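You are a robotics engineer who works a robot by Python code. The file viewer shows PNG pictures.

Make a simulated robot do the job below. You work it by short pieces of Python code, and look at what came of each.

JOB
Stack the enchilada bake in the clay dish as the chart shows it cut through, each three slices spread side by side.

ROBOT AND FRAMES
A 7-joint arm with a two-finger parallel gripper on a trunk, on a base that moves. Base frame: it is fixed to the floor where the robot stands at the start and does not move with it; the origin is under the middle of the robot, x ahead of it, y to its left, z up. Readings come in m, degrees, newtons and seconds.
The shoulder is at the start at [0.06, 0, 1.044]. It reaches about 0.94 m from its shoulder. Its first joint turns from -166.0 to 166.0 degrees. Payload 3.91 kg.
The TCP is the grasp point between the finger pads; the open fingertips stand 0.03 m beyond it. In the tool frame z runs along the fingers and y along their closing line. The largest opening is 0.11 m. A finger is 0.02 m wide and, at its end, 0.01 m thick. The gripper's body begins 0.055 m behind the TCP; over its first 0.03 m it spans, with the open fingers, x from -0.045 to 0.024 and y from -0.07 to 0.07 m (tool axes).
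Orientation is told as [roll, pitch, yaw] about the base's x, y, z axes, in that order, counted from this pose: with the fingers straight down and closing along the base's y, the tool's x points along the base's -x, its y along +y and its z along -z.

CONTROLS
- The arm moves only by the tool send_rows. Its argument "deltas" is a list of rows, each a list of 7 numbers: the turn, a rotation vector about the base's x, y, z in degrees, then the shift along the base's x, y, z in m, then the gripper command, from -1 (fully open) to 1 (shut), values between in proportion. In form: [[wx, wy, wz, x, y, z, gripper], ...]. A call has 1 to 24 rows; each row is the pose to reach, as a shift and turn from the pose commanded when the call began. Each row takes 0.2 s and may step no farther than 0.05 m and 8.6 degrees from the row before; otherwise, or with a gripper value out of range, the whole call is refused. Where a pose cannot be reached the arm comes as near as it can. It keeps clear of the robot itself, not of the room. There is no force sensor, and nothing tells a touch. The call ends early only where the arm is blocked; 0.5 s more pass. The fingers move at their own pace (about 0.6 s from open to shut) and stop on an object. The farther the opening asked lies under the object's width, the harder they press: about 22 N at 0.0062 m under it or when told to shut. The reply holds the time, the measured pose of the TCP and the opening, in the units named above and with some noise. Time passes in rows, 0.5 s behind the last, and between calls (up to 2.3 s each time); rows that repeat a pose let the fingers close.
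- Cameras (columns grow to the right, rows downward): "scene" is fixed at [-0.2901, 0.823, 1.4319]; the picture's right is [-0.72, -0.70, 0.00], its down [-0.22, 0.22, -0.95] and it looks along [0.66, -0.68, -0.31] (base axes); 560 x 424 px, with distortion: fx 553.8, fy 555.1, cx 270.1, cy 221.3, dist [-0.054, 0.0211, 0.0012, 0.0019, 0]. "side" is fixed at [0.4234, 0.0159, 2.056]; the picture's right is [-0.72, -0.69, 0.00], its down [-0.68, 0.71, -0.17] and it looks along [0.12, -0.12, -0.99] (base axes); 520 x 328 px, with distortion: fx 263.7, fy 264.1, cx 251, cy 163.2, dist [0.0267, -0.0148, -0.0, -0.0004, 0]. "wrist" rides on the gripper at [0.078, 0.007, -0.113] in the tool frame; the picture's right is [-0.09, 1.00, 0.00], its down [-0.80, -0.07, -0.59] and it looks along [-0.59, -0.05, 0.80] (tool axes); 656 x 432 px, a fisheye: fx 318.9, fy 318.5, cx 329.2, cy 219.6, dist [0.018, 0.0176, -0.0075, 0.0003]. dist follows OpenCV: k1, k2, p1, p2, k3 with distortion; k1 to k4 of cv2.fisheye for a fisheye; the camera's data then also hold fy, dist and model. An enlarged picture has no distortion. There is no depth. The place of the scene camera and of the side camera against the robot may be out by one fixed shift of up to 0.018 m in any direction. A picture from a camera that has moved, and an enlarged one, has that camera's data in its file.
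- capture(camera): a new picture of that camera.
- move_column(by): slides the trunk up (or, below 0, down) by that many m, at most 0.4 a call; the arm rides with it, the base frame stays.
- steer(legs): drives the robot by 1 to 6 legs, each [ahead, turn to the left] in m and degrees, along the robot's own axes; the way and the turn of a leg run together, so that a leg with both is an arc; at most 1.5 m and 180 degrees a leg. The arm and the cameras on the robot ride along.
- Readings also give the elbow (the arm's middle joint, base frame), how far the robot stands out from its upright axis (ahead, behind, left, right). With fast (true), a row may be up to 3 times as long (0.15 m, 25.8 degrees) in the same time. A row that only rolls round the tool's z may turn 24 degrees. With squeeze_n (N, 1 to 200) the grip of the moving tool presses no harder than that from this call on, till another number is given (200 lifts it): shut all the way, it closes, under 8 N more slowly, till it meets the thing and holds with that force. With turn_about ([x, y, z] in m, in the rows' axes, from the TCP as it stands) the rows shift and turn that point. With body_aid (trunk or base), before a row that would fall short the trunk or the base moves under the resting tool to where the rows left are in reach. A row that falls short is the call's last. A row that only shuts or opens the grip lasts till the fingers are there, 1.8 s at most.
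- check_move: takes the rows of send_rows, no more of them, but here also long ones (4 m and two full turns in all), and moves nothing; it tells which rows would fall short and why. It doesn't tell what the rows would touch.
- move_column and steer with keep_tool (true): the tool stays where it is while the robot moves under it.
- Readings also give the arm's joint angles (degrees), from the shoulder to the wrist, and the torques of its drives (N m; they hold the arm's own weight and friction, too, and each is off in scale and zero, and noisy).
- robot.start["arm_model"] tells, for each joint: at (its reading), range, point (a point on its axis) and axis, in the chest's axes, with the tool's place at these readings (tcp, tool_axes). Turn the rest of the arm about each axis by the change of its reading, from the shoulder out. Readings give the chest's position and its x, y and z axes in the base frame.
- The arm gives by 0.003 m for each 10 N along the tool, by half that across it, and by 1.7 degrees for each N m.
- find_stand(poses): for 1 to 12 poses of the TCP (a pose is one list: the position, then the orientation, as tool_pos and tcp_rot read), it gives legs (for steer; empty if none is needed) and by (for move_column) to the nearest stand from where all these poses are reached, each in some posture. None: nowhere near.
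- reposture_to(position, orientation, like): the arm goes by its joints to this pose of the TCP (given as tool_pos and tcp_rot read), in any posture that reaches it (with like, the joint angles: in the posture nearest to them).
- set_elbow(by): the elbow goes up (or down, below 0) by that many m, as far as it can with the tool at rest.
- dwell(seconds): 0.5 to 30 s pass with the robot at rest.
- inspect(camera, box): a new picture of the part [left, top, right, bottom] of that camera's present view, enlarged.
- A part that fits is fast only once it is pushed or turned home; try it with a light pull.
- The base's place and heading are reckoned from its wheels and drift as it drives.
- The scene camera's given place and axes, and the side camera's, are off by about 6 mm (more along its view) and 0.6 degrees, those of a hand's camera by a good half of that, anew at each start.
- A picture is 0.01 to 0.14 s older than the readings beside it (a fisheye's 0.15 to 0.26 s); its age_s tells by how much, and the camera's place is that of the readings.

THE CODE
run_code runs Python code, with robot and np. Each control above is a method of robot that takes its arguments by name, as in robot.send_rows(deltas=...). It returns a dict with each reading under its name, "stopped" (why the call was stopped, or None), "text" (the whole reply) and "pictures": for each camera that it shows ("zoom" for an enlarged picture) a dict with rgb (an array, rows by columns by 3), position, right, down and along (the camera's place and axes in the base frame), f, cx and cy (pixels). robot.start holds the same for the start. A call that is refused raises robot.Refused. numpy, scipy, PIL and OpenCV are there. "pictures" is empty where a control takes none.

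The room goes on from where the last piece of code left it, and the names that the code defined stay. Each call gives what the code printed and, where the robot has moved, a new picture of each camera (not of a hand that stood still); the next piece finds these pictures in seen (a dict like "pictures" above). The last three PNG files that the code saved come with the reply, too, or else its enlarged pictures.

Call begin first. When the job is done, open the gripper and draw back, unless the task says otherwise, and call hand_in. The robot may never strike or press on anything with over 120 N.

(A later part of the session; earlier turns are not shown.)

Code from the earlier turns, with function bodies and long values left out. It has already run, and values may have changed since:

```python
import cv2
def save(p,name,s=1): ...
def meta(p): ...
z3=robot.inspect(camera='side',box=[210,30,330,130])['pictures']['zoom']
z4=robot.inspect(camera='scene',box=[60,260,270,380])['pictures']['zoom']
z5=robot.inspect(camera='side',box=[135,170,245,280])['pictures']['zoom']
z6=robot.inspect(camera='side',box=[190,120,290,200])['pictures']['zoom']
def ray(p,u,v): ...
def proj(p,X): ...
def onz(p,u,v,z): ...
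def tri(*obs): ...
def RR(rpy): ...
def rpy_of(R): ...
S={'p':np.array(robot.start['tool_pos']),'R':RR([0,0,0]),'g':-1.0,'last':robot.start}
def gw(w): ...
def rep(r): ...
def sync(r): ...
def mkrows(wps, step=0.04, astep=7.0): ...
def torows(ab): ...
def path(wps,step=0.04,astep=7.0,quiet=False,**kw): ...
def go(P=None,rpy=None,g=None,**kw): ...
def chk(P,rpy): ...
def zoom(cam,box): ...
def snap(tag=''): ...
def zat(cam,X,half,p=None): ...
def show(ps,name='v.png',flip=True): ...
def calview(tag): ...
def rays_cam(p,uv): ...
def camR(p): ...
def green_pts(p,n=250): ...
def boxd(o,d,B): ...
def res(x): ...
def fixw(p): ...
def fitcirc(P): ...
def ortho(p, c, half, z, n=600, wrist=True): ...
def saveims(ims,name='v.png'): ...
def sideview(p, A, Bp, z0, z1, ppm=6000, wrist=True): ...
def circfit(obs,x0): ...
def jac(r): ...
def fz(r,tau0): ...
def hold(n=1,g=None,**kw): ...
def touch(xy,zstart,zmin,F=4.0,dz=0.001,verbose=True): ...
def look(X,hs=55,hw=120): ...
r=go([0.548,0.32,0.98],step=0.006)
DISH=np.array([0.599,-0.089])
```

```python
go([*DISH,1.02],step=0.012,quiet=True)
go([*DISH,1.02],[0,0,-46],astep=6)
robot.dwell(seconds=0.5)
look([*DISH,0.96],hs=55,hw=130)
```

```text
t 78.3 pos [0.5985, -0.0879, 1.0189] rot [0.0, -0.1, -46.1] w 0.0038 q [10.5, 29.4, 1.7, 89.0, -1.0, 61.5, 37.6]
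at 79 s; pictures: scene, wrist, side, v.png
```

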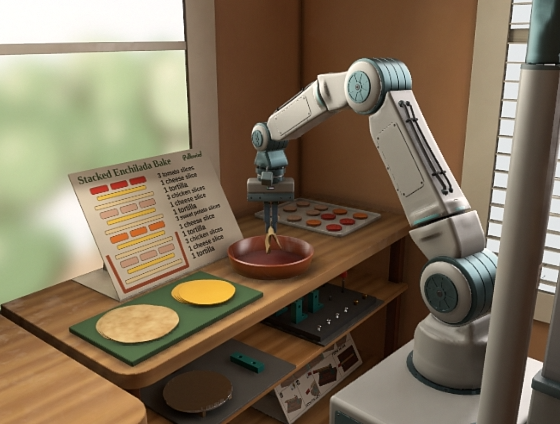

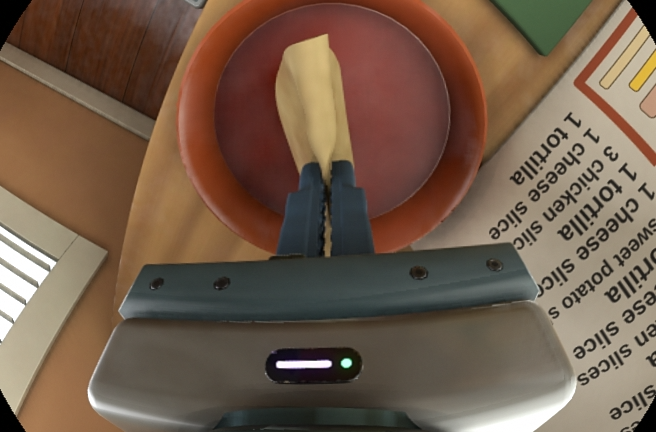

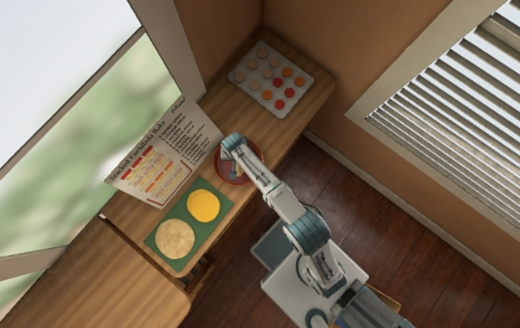

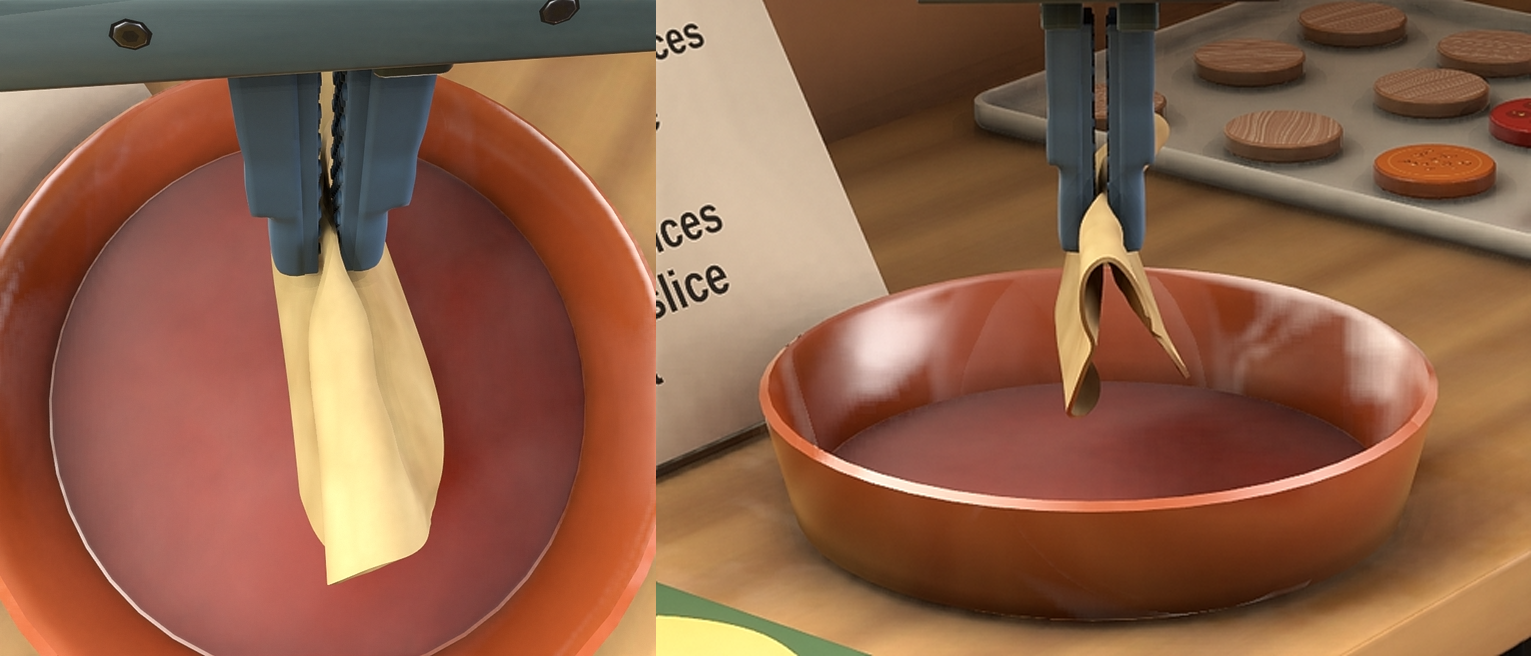

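```python
def fr(yaw,c=None):
    c=DISH if c is None else np.array(c)
    ex=np.array([np.cos(np.radians(yaw)),np.sin(np.radians(yaw))]); ey=np.array([-ex[1],ex[0]])
    return lambda a,b,z: np.r_[c+a*ex+b*ey,z]
D=fr(-46)
path([(D(0,0.02,0.995),None,None,0.01),(D(0,0.012,0.986),None,None,0.005),(D(0,-0.022,0.977),None,None,0.005)])
robot.dwell(seconds=0.5)
look([*DISH,0.94],hs=55,hw=130)
```

```text
t 82.5 pos [0.5834, -0.104, 0.9765] rot [0.0, -0.1, -46.1] w 0.0038 q [12.2, 30.5, 1.3, 94.9, -0.9, 54.6, 35.4]
at 83 s; pictures: scene, wrist, side, v.png
```

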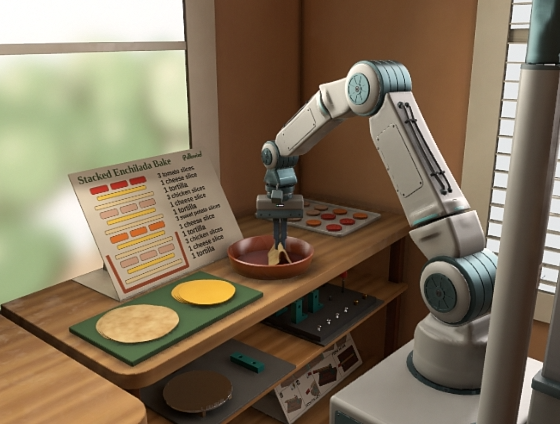

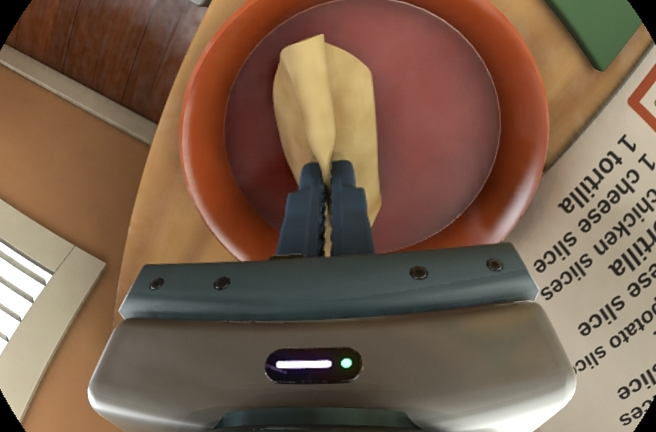

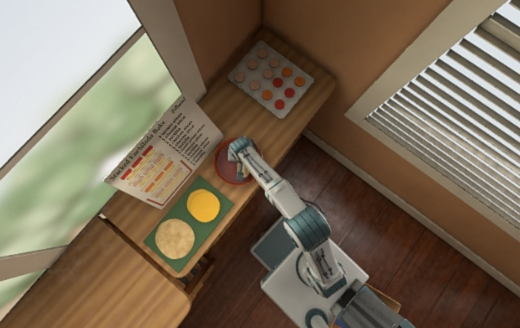

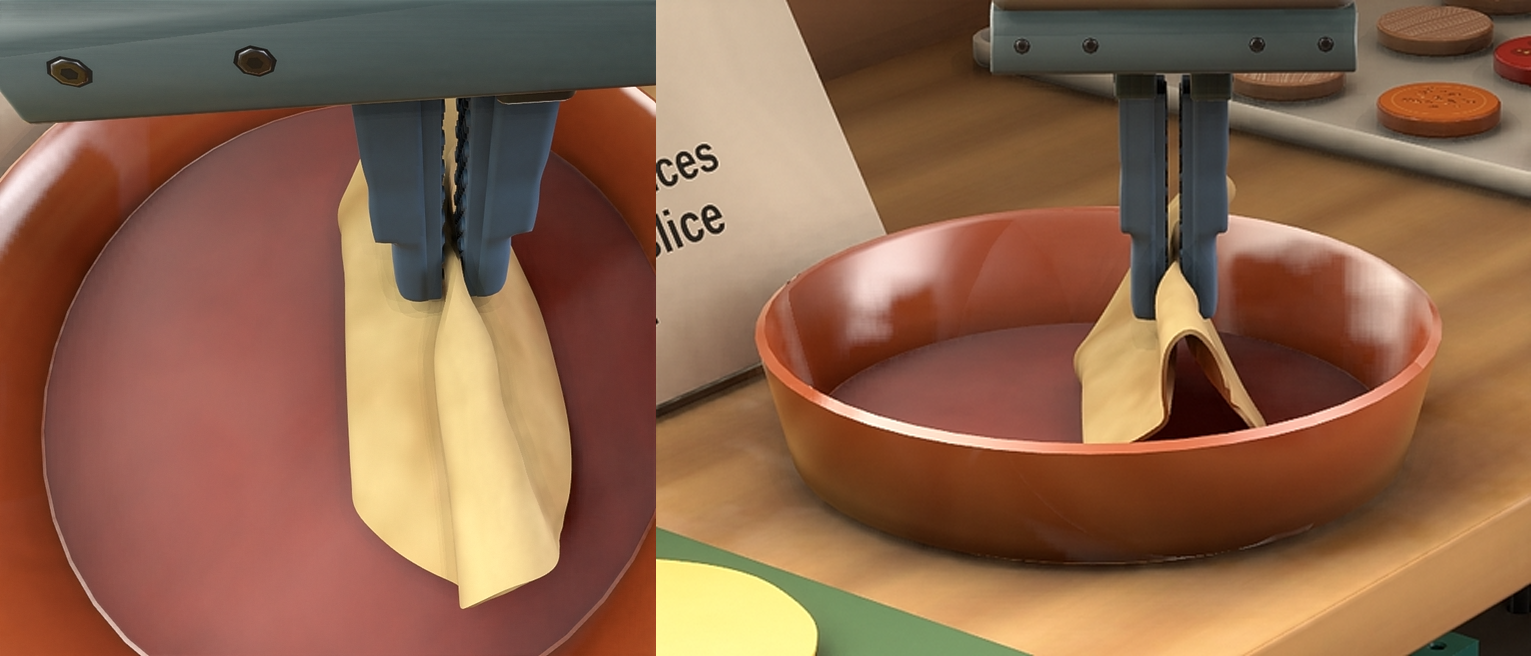

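```python
path([(D(0,-0.022,0.997),None,None,0.008),(D(0,0.022,0.997),None,None,0.012),(D(0,0.018,0.988),None,None,0.005),(D(0,0.0,0.986),None,None,0.005)])
robot.dwell(seconds=0.5)
a0=zat('wrist',[*DISH,0.93],130); b0=zat('scene',[*DISH,0.94],55)
r=hold(1,gw(0.08)); r=hold(3); rep(r)
a=zat('wrist',[*DISH,0.92],130); b=zat('scene',[*DISH,0.94],55)
saveims([a0['rgb'][::-1,::-1],b0['rgb']],'v0.png'); saveims([a['rgb'][::-1,::-1],b['rgb']])
```

```text
t 86.1 pos [0.5986, -0.0871, 0.9844] rot [0.0, -0.1, -46.0] w 0.0038 q [10.1, 31.6, 1.3, 91.4, -0.9, 56.9, 37.5]  
t 88.7 pos [0.5983, -0.0876, 0.9846] rot [0.0, -0.2, -45.9] w 0.0793 q [10.1, 31.6, 1.3, 91.4, -0.9, 56.9, 37.4]
at 89 s; pictures: scene, wrist, side, v0.png, v.png
```

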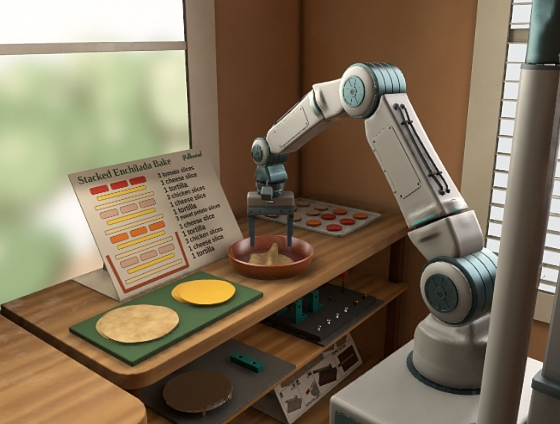

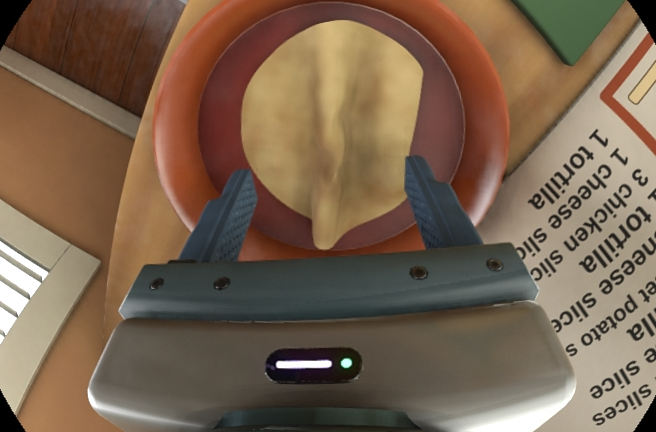

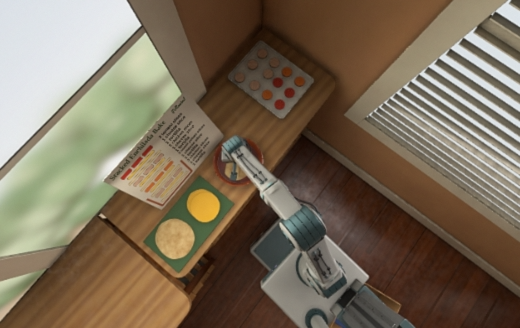

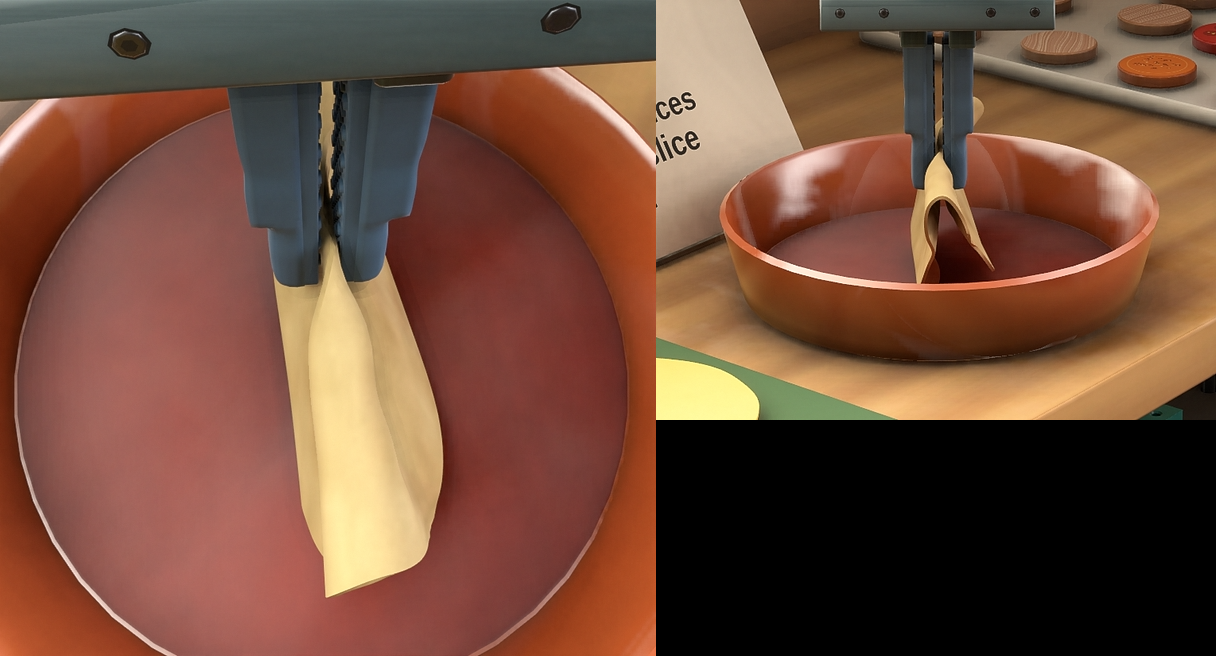

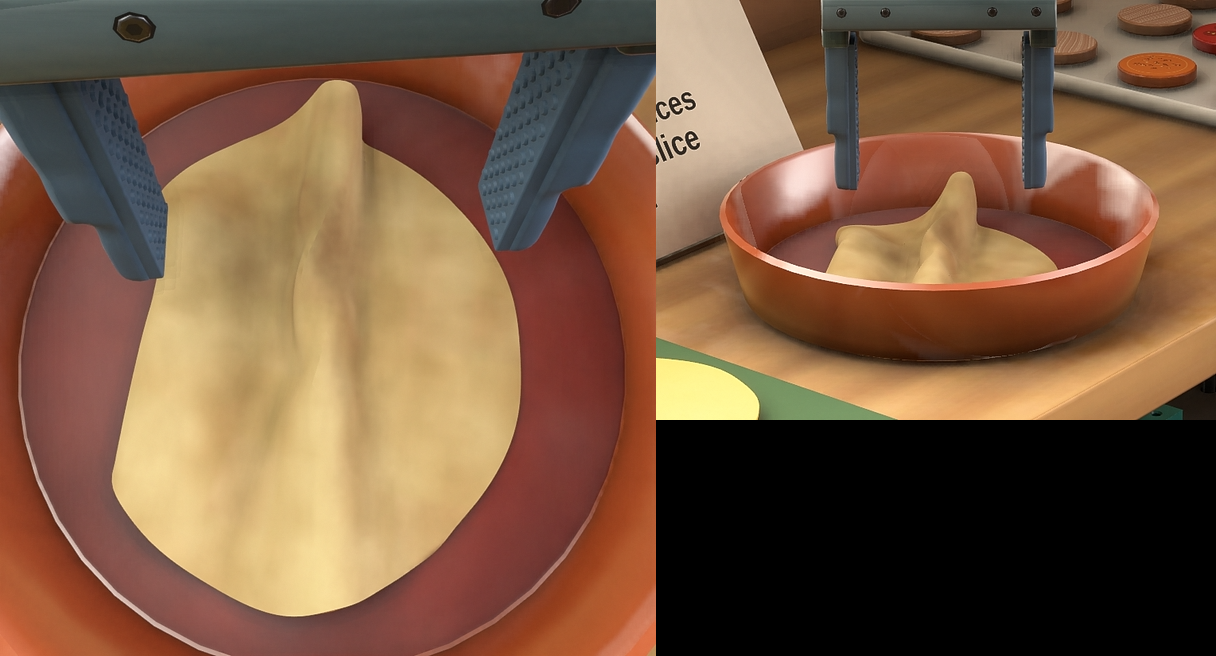

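```python
go(D(0,0,1.02),g=gw(0.11),quiet=True)
robot.dwell(seconds=5)
look([*DISH,0.915],hs=50,hw=120)
```

```text
at 95 s; pictures: scene, wrist, side, v.png
```

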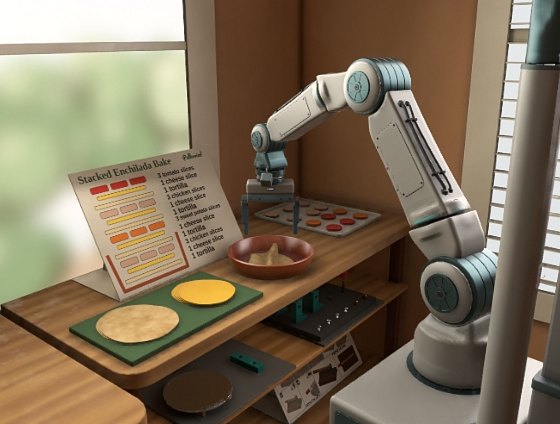

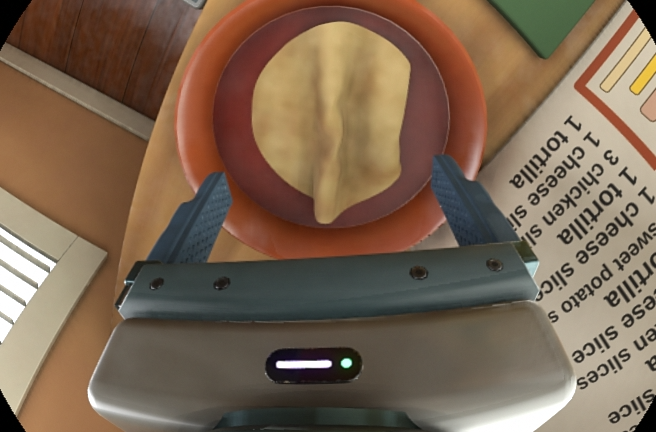

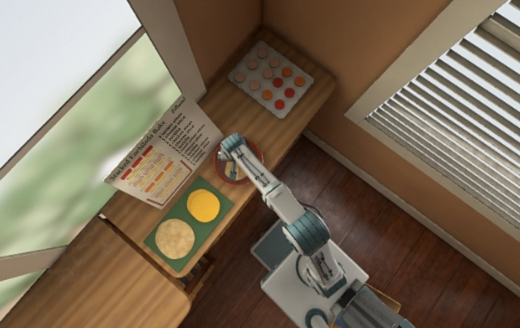

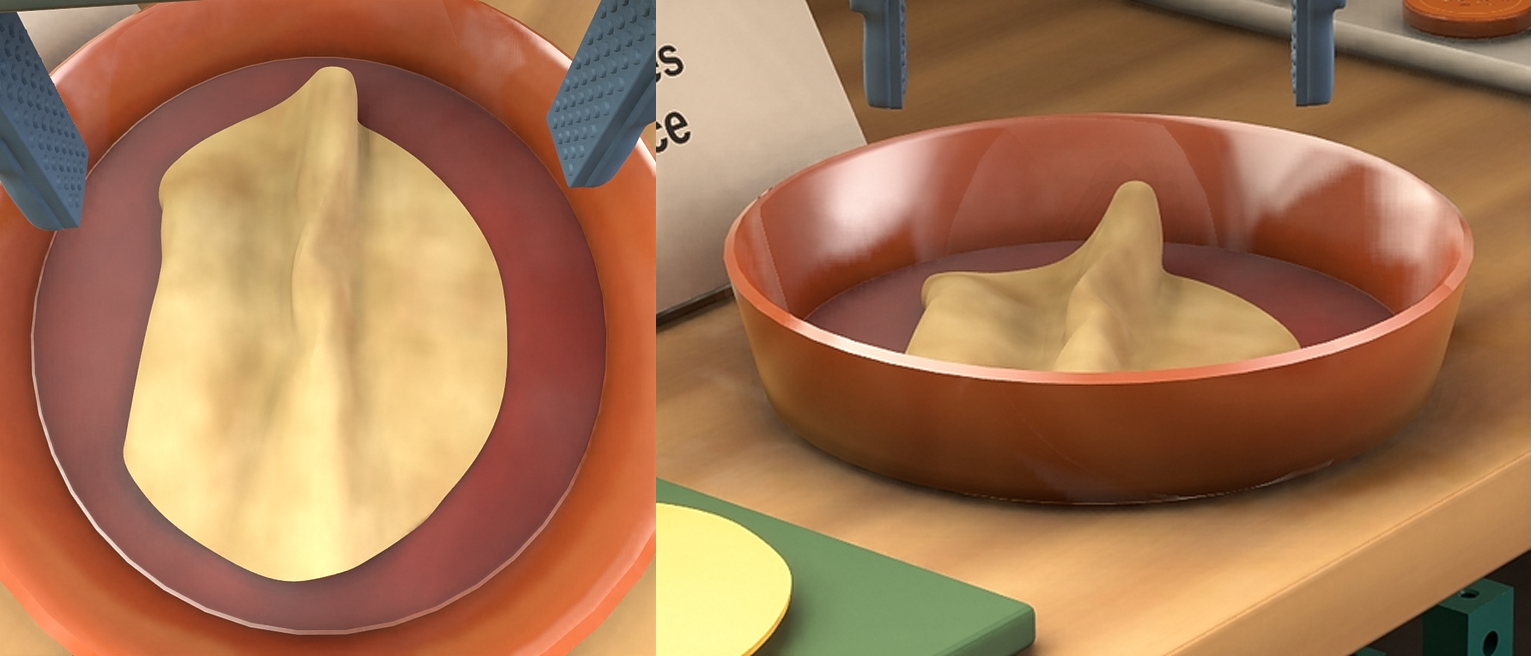

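```python
def orthoF(p,yaw,c,half,z,n=620,wrist=True,circles=()):
    if wrist: p=fixw(p)
    ex=np.array([np.cos(np.radians(yaw)),np.sin(np.radians(yaw))]); ey=np.array([-ex[1],ex[0]])
    t=np.linspace(half,-half,n); A,Bm=np.meshgrid(t,t,indexing='ij')
    XY=np.array(c)[:2]+A.reshape(-1,1)*ex+Bm.reshape(-1,1)*ey
    uv=proj(p,np.c_[XY,np.full(n*n,z)]).reshape(n,n,2).astype(np.float32)
    im=np.ascontiguousarray(cv2.remap(p['rgb'],uv[...,0],uv[...,1],cv2.INTER_CUBIC)); ov=im.copy()
    px=lambda v:int(round((half-v)/(2*half)*(n-1)))
    vs=np.arange(-np.floor(half/0.02)*0.02,half,0.02)
    for v in vs:
        cv2.line(ov,(0,px(v)),(n,px(v)),(0,0,255),1); cv2.line(ov,(px(v),0),(px(v),n),(0,0,255),1)
    for rad in circles: cv2.circle(ov,(px(0),px(0)),int(rad/(2*half)*(n-1)),(0,255,255),1)
    im=cv2.addWeighted(ov,0.3,im,0.7,0)
    for v in vs:
        cv2.putText(im,'%d'%round(v*1000),(2,px(v)-2),0,0.4,(0,255,255),1); cv2.putText(im,'%d'%round(v*1000),(px(v)+2,n-4),0,0.4,(0,255,255),1)
    return im
a=zat('wrist',[*DISH,0.915],130)
o1=orthoF(a,-46,DISH,0.11,0.908,circles=(0.075,0.091))
go(D(0,0,0.97),g=gw(0.055),quiet=True)
r,f=touch(D(0,-0.003,0)[:2],0.946,0.932,F=3)
a=zat('wrist',[*DISH,0.91],150)
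saveims([o1,orthoF(a,-46,DISH,0.11,0.908,circles=(0.075,0.091))])
```

```text
cmd 0.9450 [0.5953, -0.0909, 0.9445] f -0.3
cmd 0.9440 [0.5961, -0.0908, 0.9432] f 0.2
cmd 0.9430 [0.5959, -0.0911, 0.9418] f 0.6
cmd 0.9420 [0.5956, -0.0901, 0.9416] f -0.9
cmd 0.9410 [0.5971, -0.091, 0.9396] f 0.8
cmd 0.9400 [0.5975, -0.0911, 0.9398] f -0.2
cmd 0.9390 [0.5976, -0.0911, 0.9393] f 1.5
cmd 0.9380 [0.5975, -0.0911, 0.9393] f 1.6
cmd 0.9370 [0.5969, -0.0914, 0.9399] f 2.8
cmd 0.9360 [0.5968, -0.0913, 0.9399] f 5.7
at 103 s; pictures: scene, wrist, side, v.png
```

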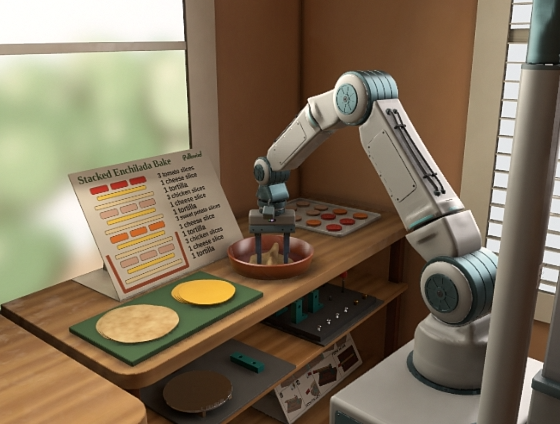

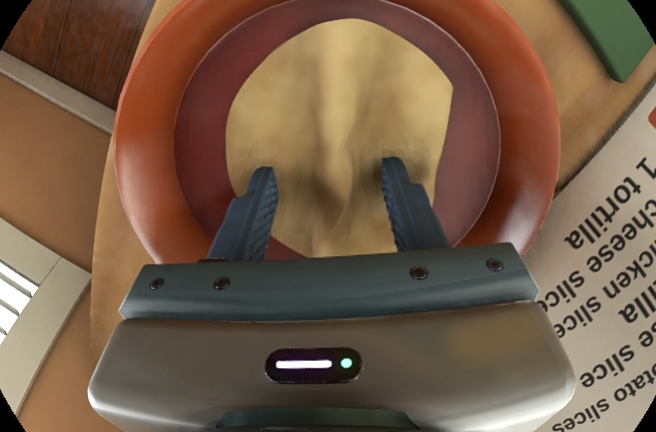

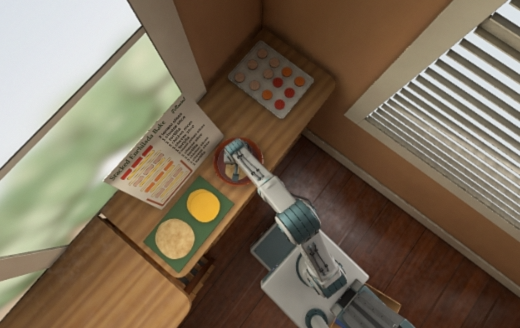

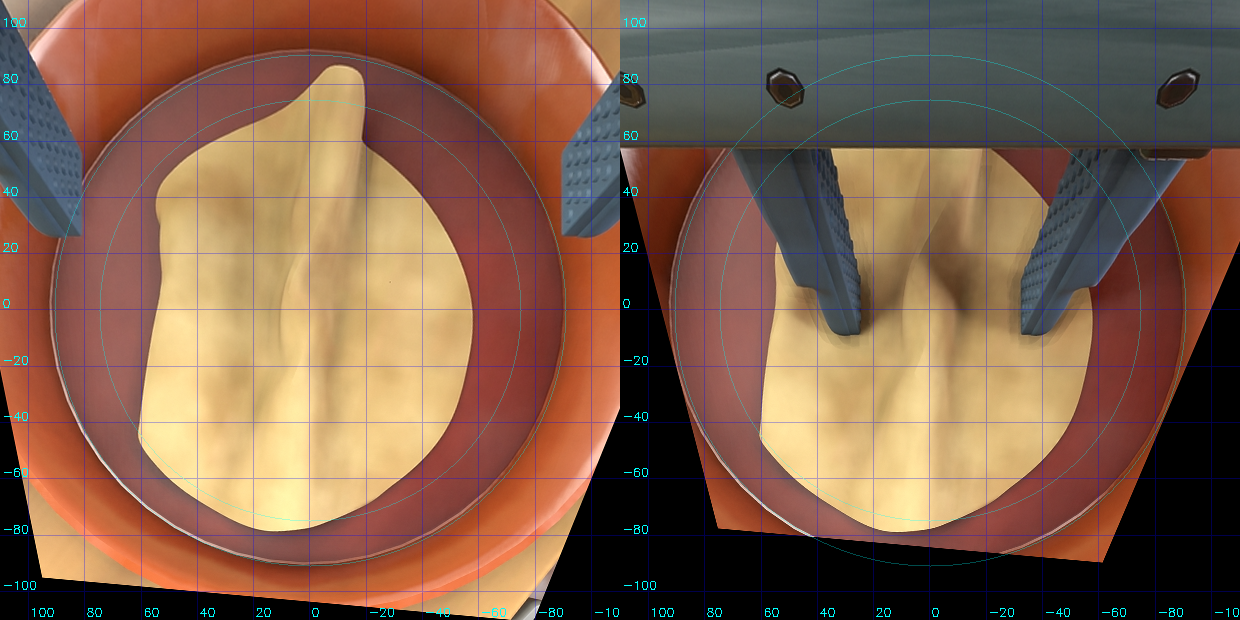

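```python
zc=0.9368
r=path([(D(0,-0.003-0.0035*i,zc),None,gw(0.055-0.007*i)) for i in range(1,6) for _ in (0,1)],squeeze_n=10); print(fz(r,S['tau0']))
robot.dwell(seconds=0.5)
a=zat('wrist',[*DISH,0.91],150); b=zat('scene',[*DISH,0.93],50)
saveims([orthoF(a,-46,DISH,0.11,0.908,circles=(0.075,0.091)),b['rgb']])
```

```text
t 105.0 pos [0.5842, -0.1031, 0.9399] rot [0.4, 0.0, -46.1] w 0.0192 q [12.7, 33.5, 2.0, 96.6, -1.3, 49.7, 35.8]  
5.589976219463758
at 106 s; pictures: scene, wrist, side, v.png
```

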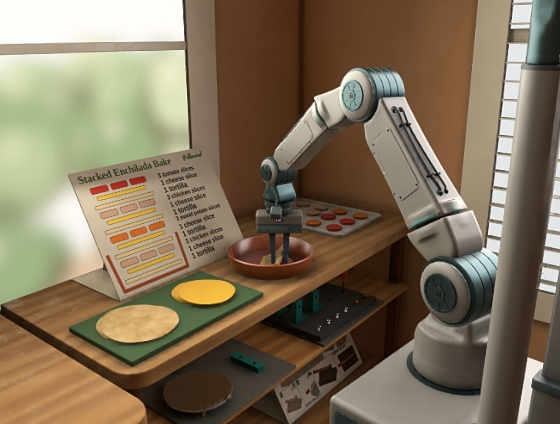

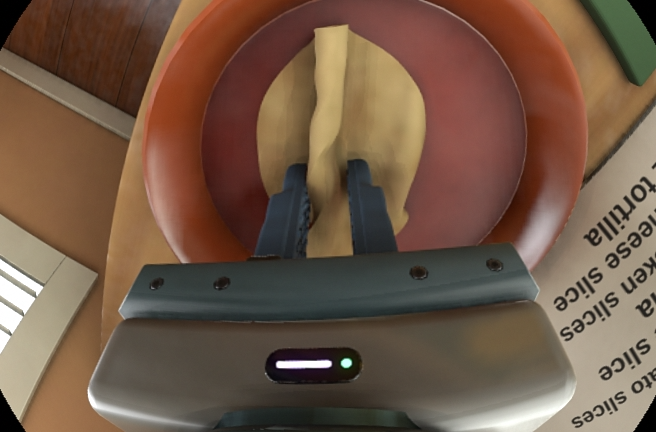

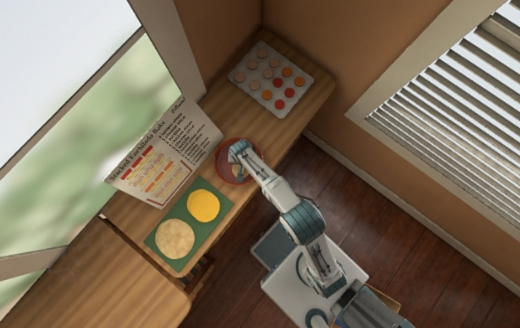

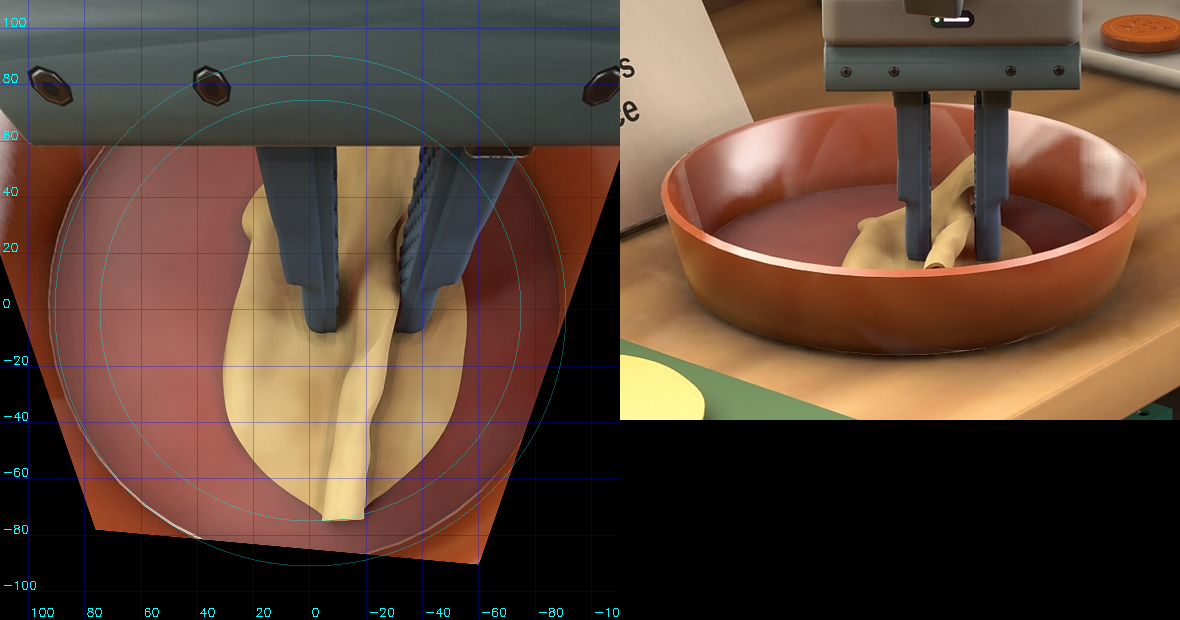

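```python
r=path([(D(0,-0.0205+0.0025*i,zc),None,gw(0.02+0.0065*i)) for i in range(1,8) for _ in (0,1)]); print(fz(r,S['tau0']))
robot.dwell(seconds=0.5)
a=zat('wrist',[*DISH,0.91],150); b=zat('scene',[*DISH,0.93],50)
saveims([orthoF(a,-46,DISH,0.11,0.908,circles=(0.075,0.091)),b['rgb']])
```

```text
t 108.9 pos [0.5956, -0.0913, 0.9387] rot [0.0, -0.3, -46.2] w 0.0657 q [10.9, 34.8, 1.8, 94.4, -1.6, 50.7, 37.7]  
4.898275275440313
at 109 s; pictures: scene, wrist, side, v.png
```

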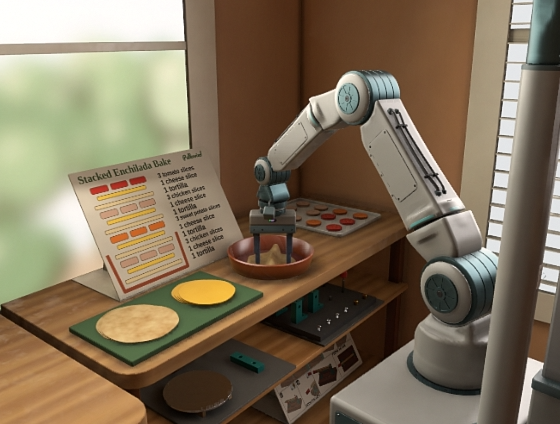

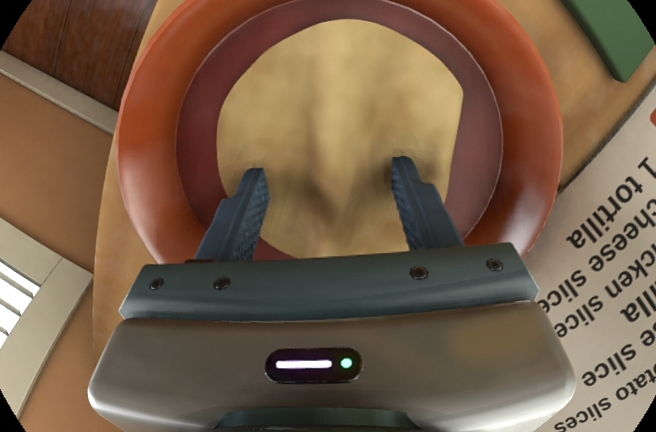

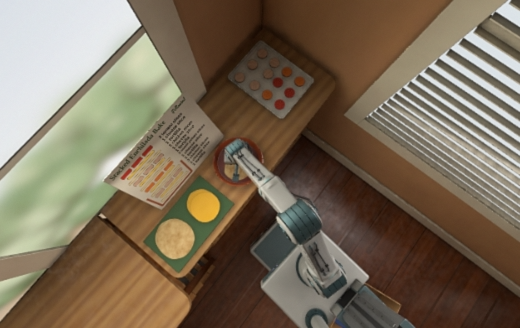

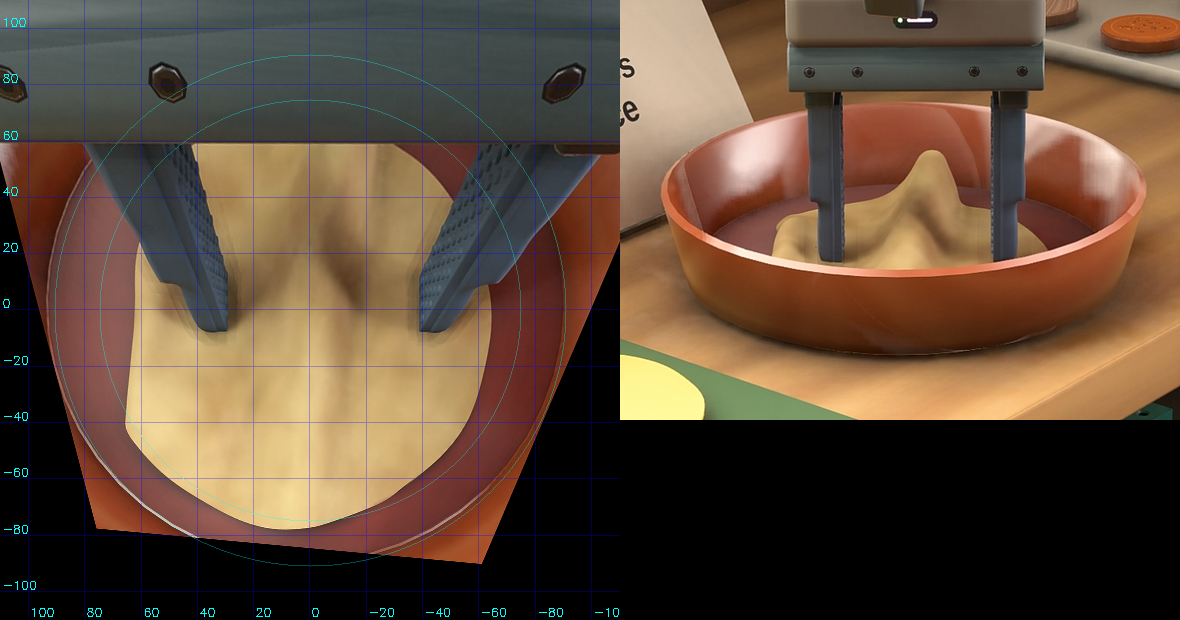

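```python
r=path([(D(0,-0.003,zc),None,gw(w)) for w in (0.069,0.069,0.073,0.073)],quiet=True)
go(D(0,-0.003,0.975),quiet=True,step=0.012)
go(D(0.04,-0.005,0.975),g=gw(0.05),quiet=True)
a0=zat('wrist',[*DISH,0.91],150)
r,f=touch(D(0.04,-0.005,0)[:2],0.943,0.934,F=3)
r=path([(None,None,gw(w)) for w in (0.055,0.055,0.06,0.06,0.065,0.065)],quiet=True)
go(D(0.04,-0.005,0.96),quiet=True,step=0.01)
go(D(0.02,0,1.02),g=-1,quiet=True); robot.dwell(seconds=0.5)
a=zat('wrist',[*DISH,0.91],130); b=zat('scene',[*DISH,0.93],50)
saveims([orthoF(a0,-46,DISH,0.11,0.908,circles=(0.075,0.091)),orthoF(a,-46,DISH,0.11,0.908,circles=(0.075,0.091)),b['rgb']])
```

```text
cmd 0.9420 [0.6233, -0.1206, 0.9401] f 0.4
cmd 0.9410 [0.6228, -0.1194, 0.9406] f 0.6
cmd 0.9400 [0.6236, -0.1192, 0.9391] f 0.7
cmd 0.9390 [0.6236, -0.1192, 0.939] f 2.6
cmd 0.9380 [0.6233, -0.1194, 0.9389] f 4.9
at 121 s; pictures: scene, wrist, side, v.png
```

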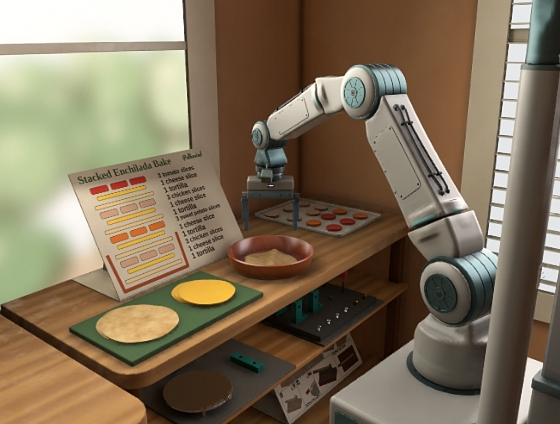

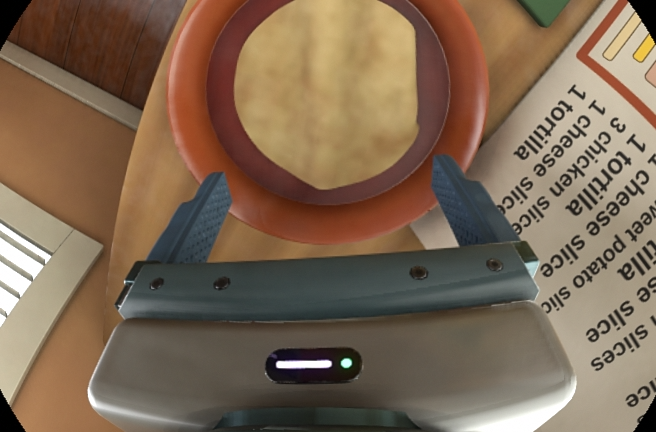

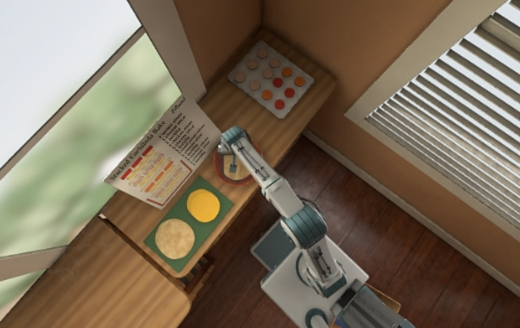

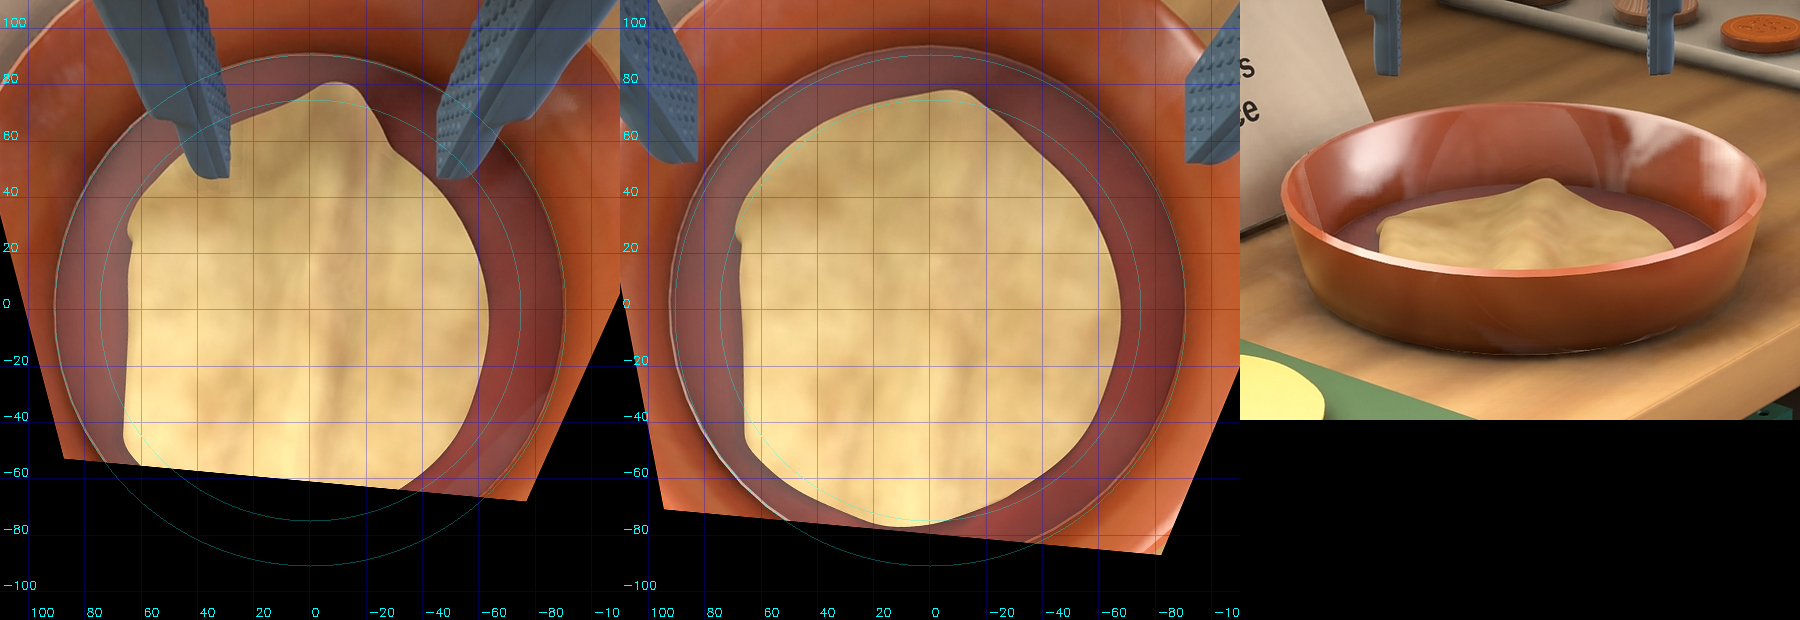

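```python
go([0.585,-0.075,1.03],[0,-10,-90],quiet=True)
go([0.585,-0.055,1.0],[0,-22,-95],quiet=True)
p=snap('K'); rep(S['last'])
X=D(-0.005,0.065,0.91)
a=zat('wrist',X,90,p); b=zat('wrist',[*DISH,0.91],130,p)
show([a,b])
```

```text
t 124.2 pos [0.5838, -0.055, 0.9989] rot [0.0, -21.9, -94.9] w 0.1099 q [-13.8, 30.4, -15.6, 94.9, -16.4, 58.6, 104.0]
at 124 s; pictures: scene, wrist, side, v.png
```

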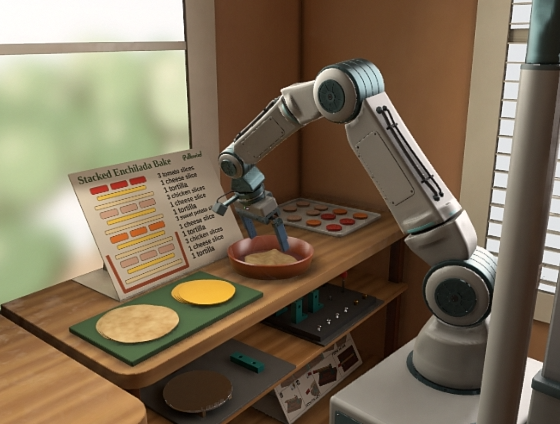

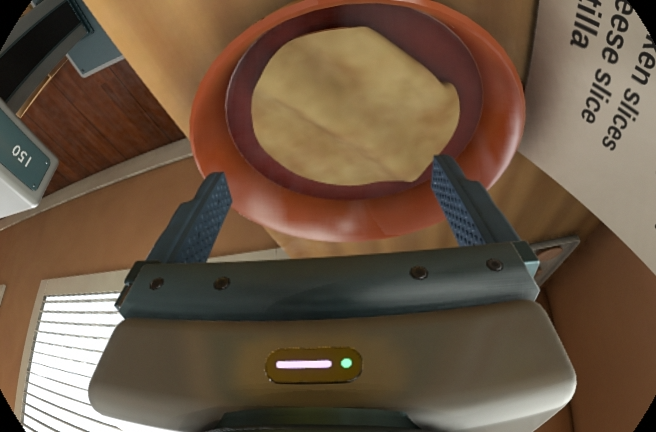

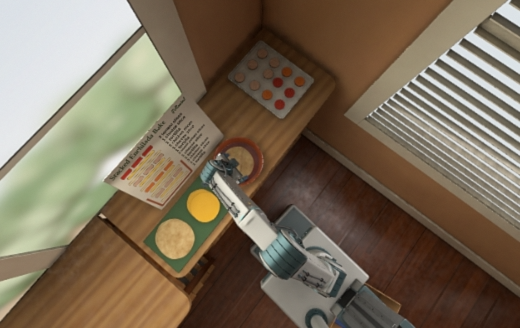

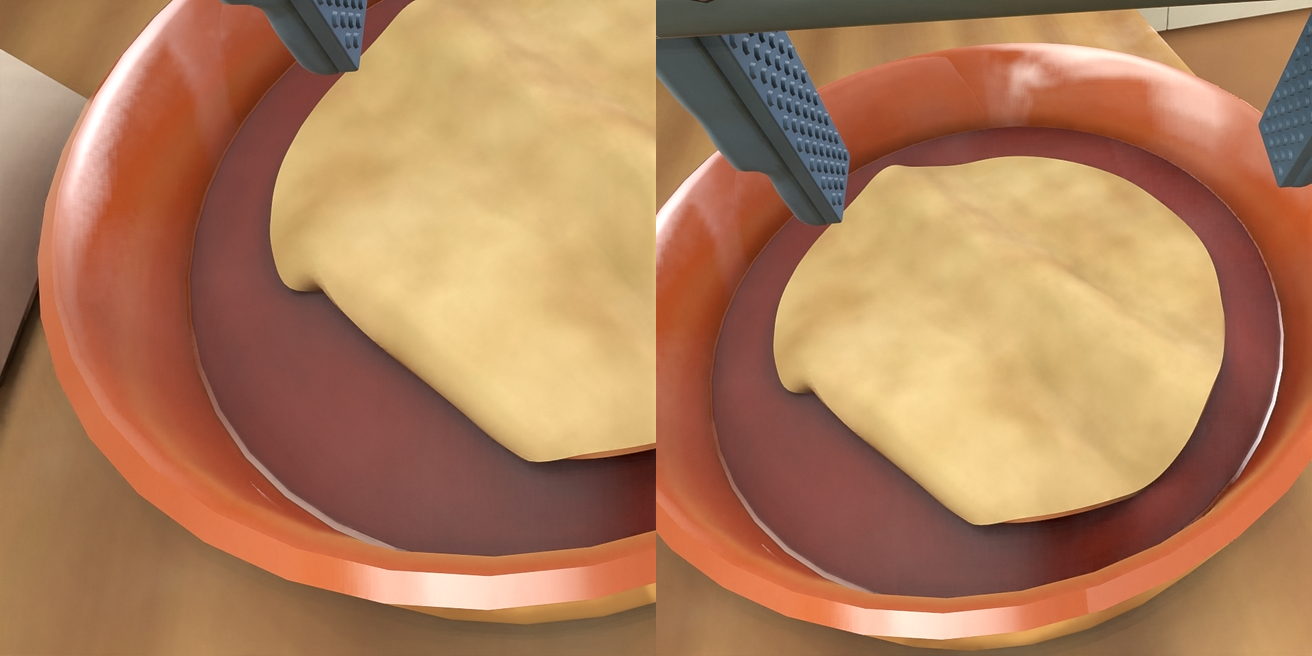

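```python
sc=robot.start['pictures']['scene']; sd=robot.start['pictures']['side']
print('TR',tri((sc,203,147),(sd,183,94)))
print('TL',tri((sc,68,174),(sd,104,181)))
print('BL',tri((z4,163,159),(z5,177,118)))
print('BR',onz(z6,196,65,0.902))
print('table front', onz(z6,300,327,0.9),onz(z6,520,55,0.9),onz(z3,470,195,0.9))
print('tray',[onz(z3,*q,0.91) for q in [(122,152),(229,34),(405,163),(299,290)]])
poses=[[0.892,-0.546,0.935,0,0,0],[0.885,-0.39,0.935,0,0,0],[0.668,-0.562,0.935,0,0,0],[0.548,0.32,0.94,0,0,0],[0.6,-0.09,1.05,0,0,-46]]
print(robot.find_stand(poses=poses)['text'])
```

```text
TR (array([ 0.8802, -0.1102,  1.1602]), [0.0037, 0.0037])
TL (array([0.8468, 0.2929, 1.1588]), [0.0009, 0.0009])
BL (array([0.6951, 0.2802, 0.9011]), [0.002, 0.002])
BR [ 0.7361 -0.135   0.902 ]
table front [ 0.4543 -0.0088  0.9   ] [ 0.4867 -0.3926  0.9   ] [ 0.5266 -0.6464  0.9   ]
tray [array([ 0.9229, -0.3472,  0.91  ]), array([ 0.9413, -0.586 ,  0.91  ]), array([ 0.6235, -0.6133,  0.91  ]), array([ 0.6035, -0.3716,  0.91  ])]
legs: None
by: None
at 124 s; pictures: scene, wrist, side
```

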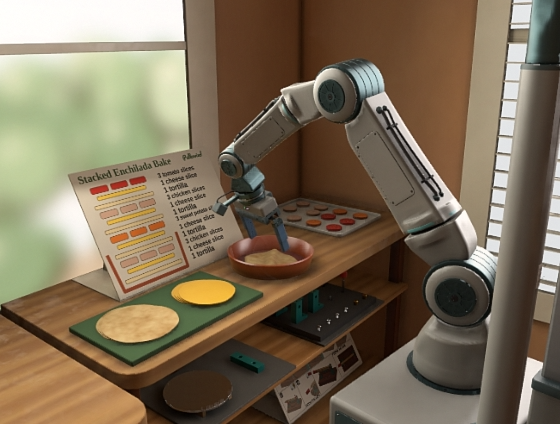

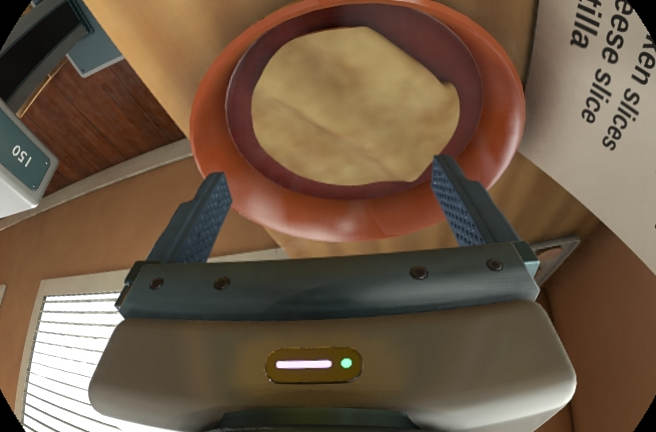

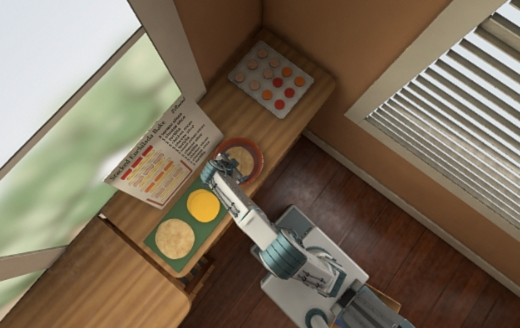

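```python
go([0.60,-0.07,1.03],[0,0,-30],g=gw(0.036),quiet=True)
go(D(-0.003,0.052,1.0),[0,0,44],quiet=True)
go(D(-0.003,0.052,0.96),quiet=True,step=0.02)
r,f=touch(D(-0.003,0.052,0)[:2],0.948,0.935,F=3)
zc=S['p'][2]
a0=zat('wrist',D(0,0.03,0.91),130); b0=zat('scene',D(0,0.04,0.92),30)
r=go(D(-0.003,0.036,zc),step=0.003); print(fz(r,S['tau0']))
robot.dwell(seconds=0.5)
a=zat('wrist',D(0,0.03,0.91),130); b=zat('scene',D(0,0.04,0.92),30)
saveims([a0['rgb'][::-1,::-1],b0['rgb']],'v0.png');saveims([a['rgb'][::-1,::-1],b['rgb']])
```

```text
cmd 0.9470 [0.6329, -0.05, 0.9458] f -0.1
cmd 0.9460 [0.6349, -0.049, 0.9443] f 0.5
cmd 0.9450 [0.6346, -0.0502, 0.9448] f 0.0
cmd 0.9440 [0.6351, -0.0509, 0.9433] f -0.7
cmd 0.9430 [0.6354, -0.0504, 0.9429] f 1.1
cmd 0.9420 [0.6346, -0.0493, 0.9422] f 1.7
cmd 0.9410 [0.6343, -0.051, 0.9396] f 2.1
cmd 0.9400 [0.6341, -0.0508, 0.9394] f 4.8
t 137.8 pos [0.6226, -0.0618, 0.9392] rot [0.2, 0.1, 43.9] w 0.0359 q [20.2, 39.4, 20.6, 88.5, -15.7, 55.1, -38.9]  
1.3468144070411703
at 138 s; pictures: scene, wrist, side, v0.png, v.png
```

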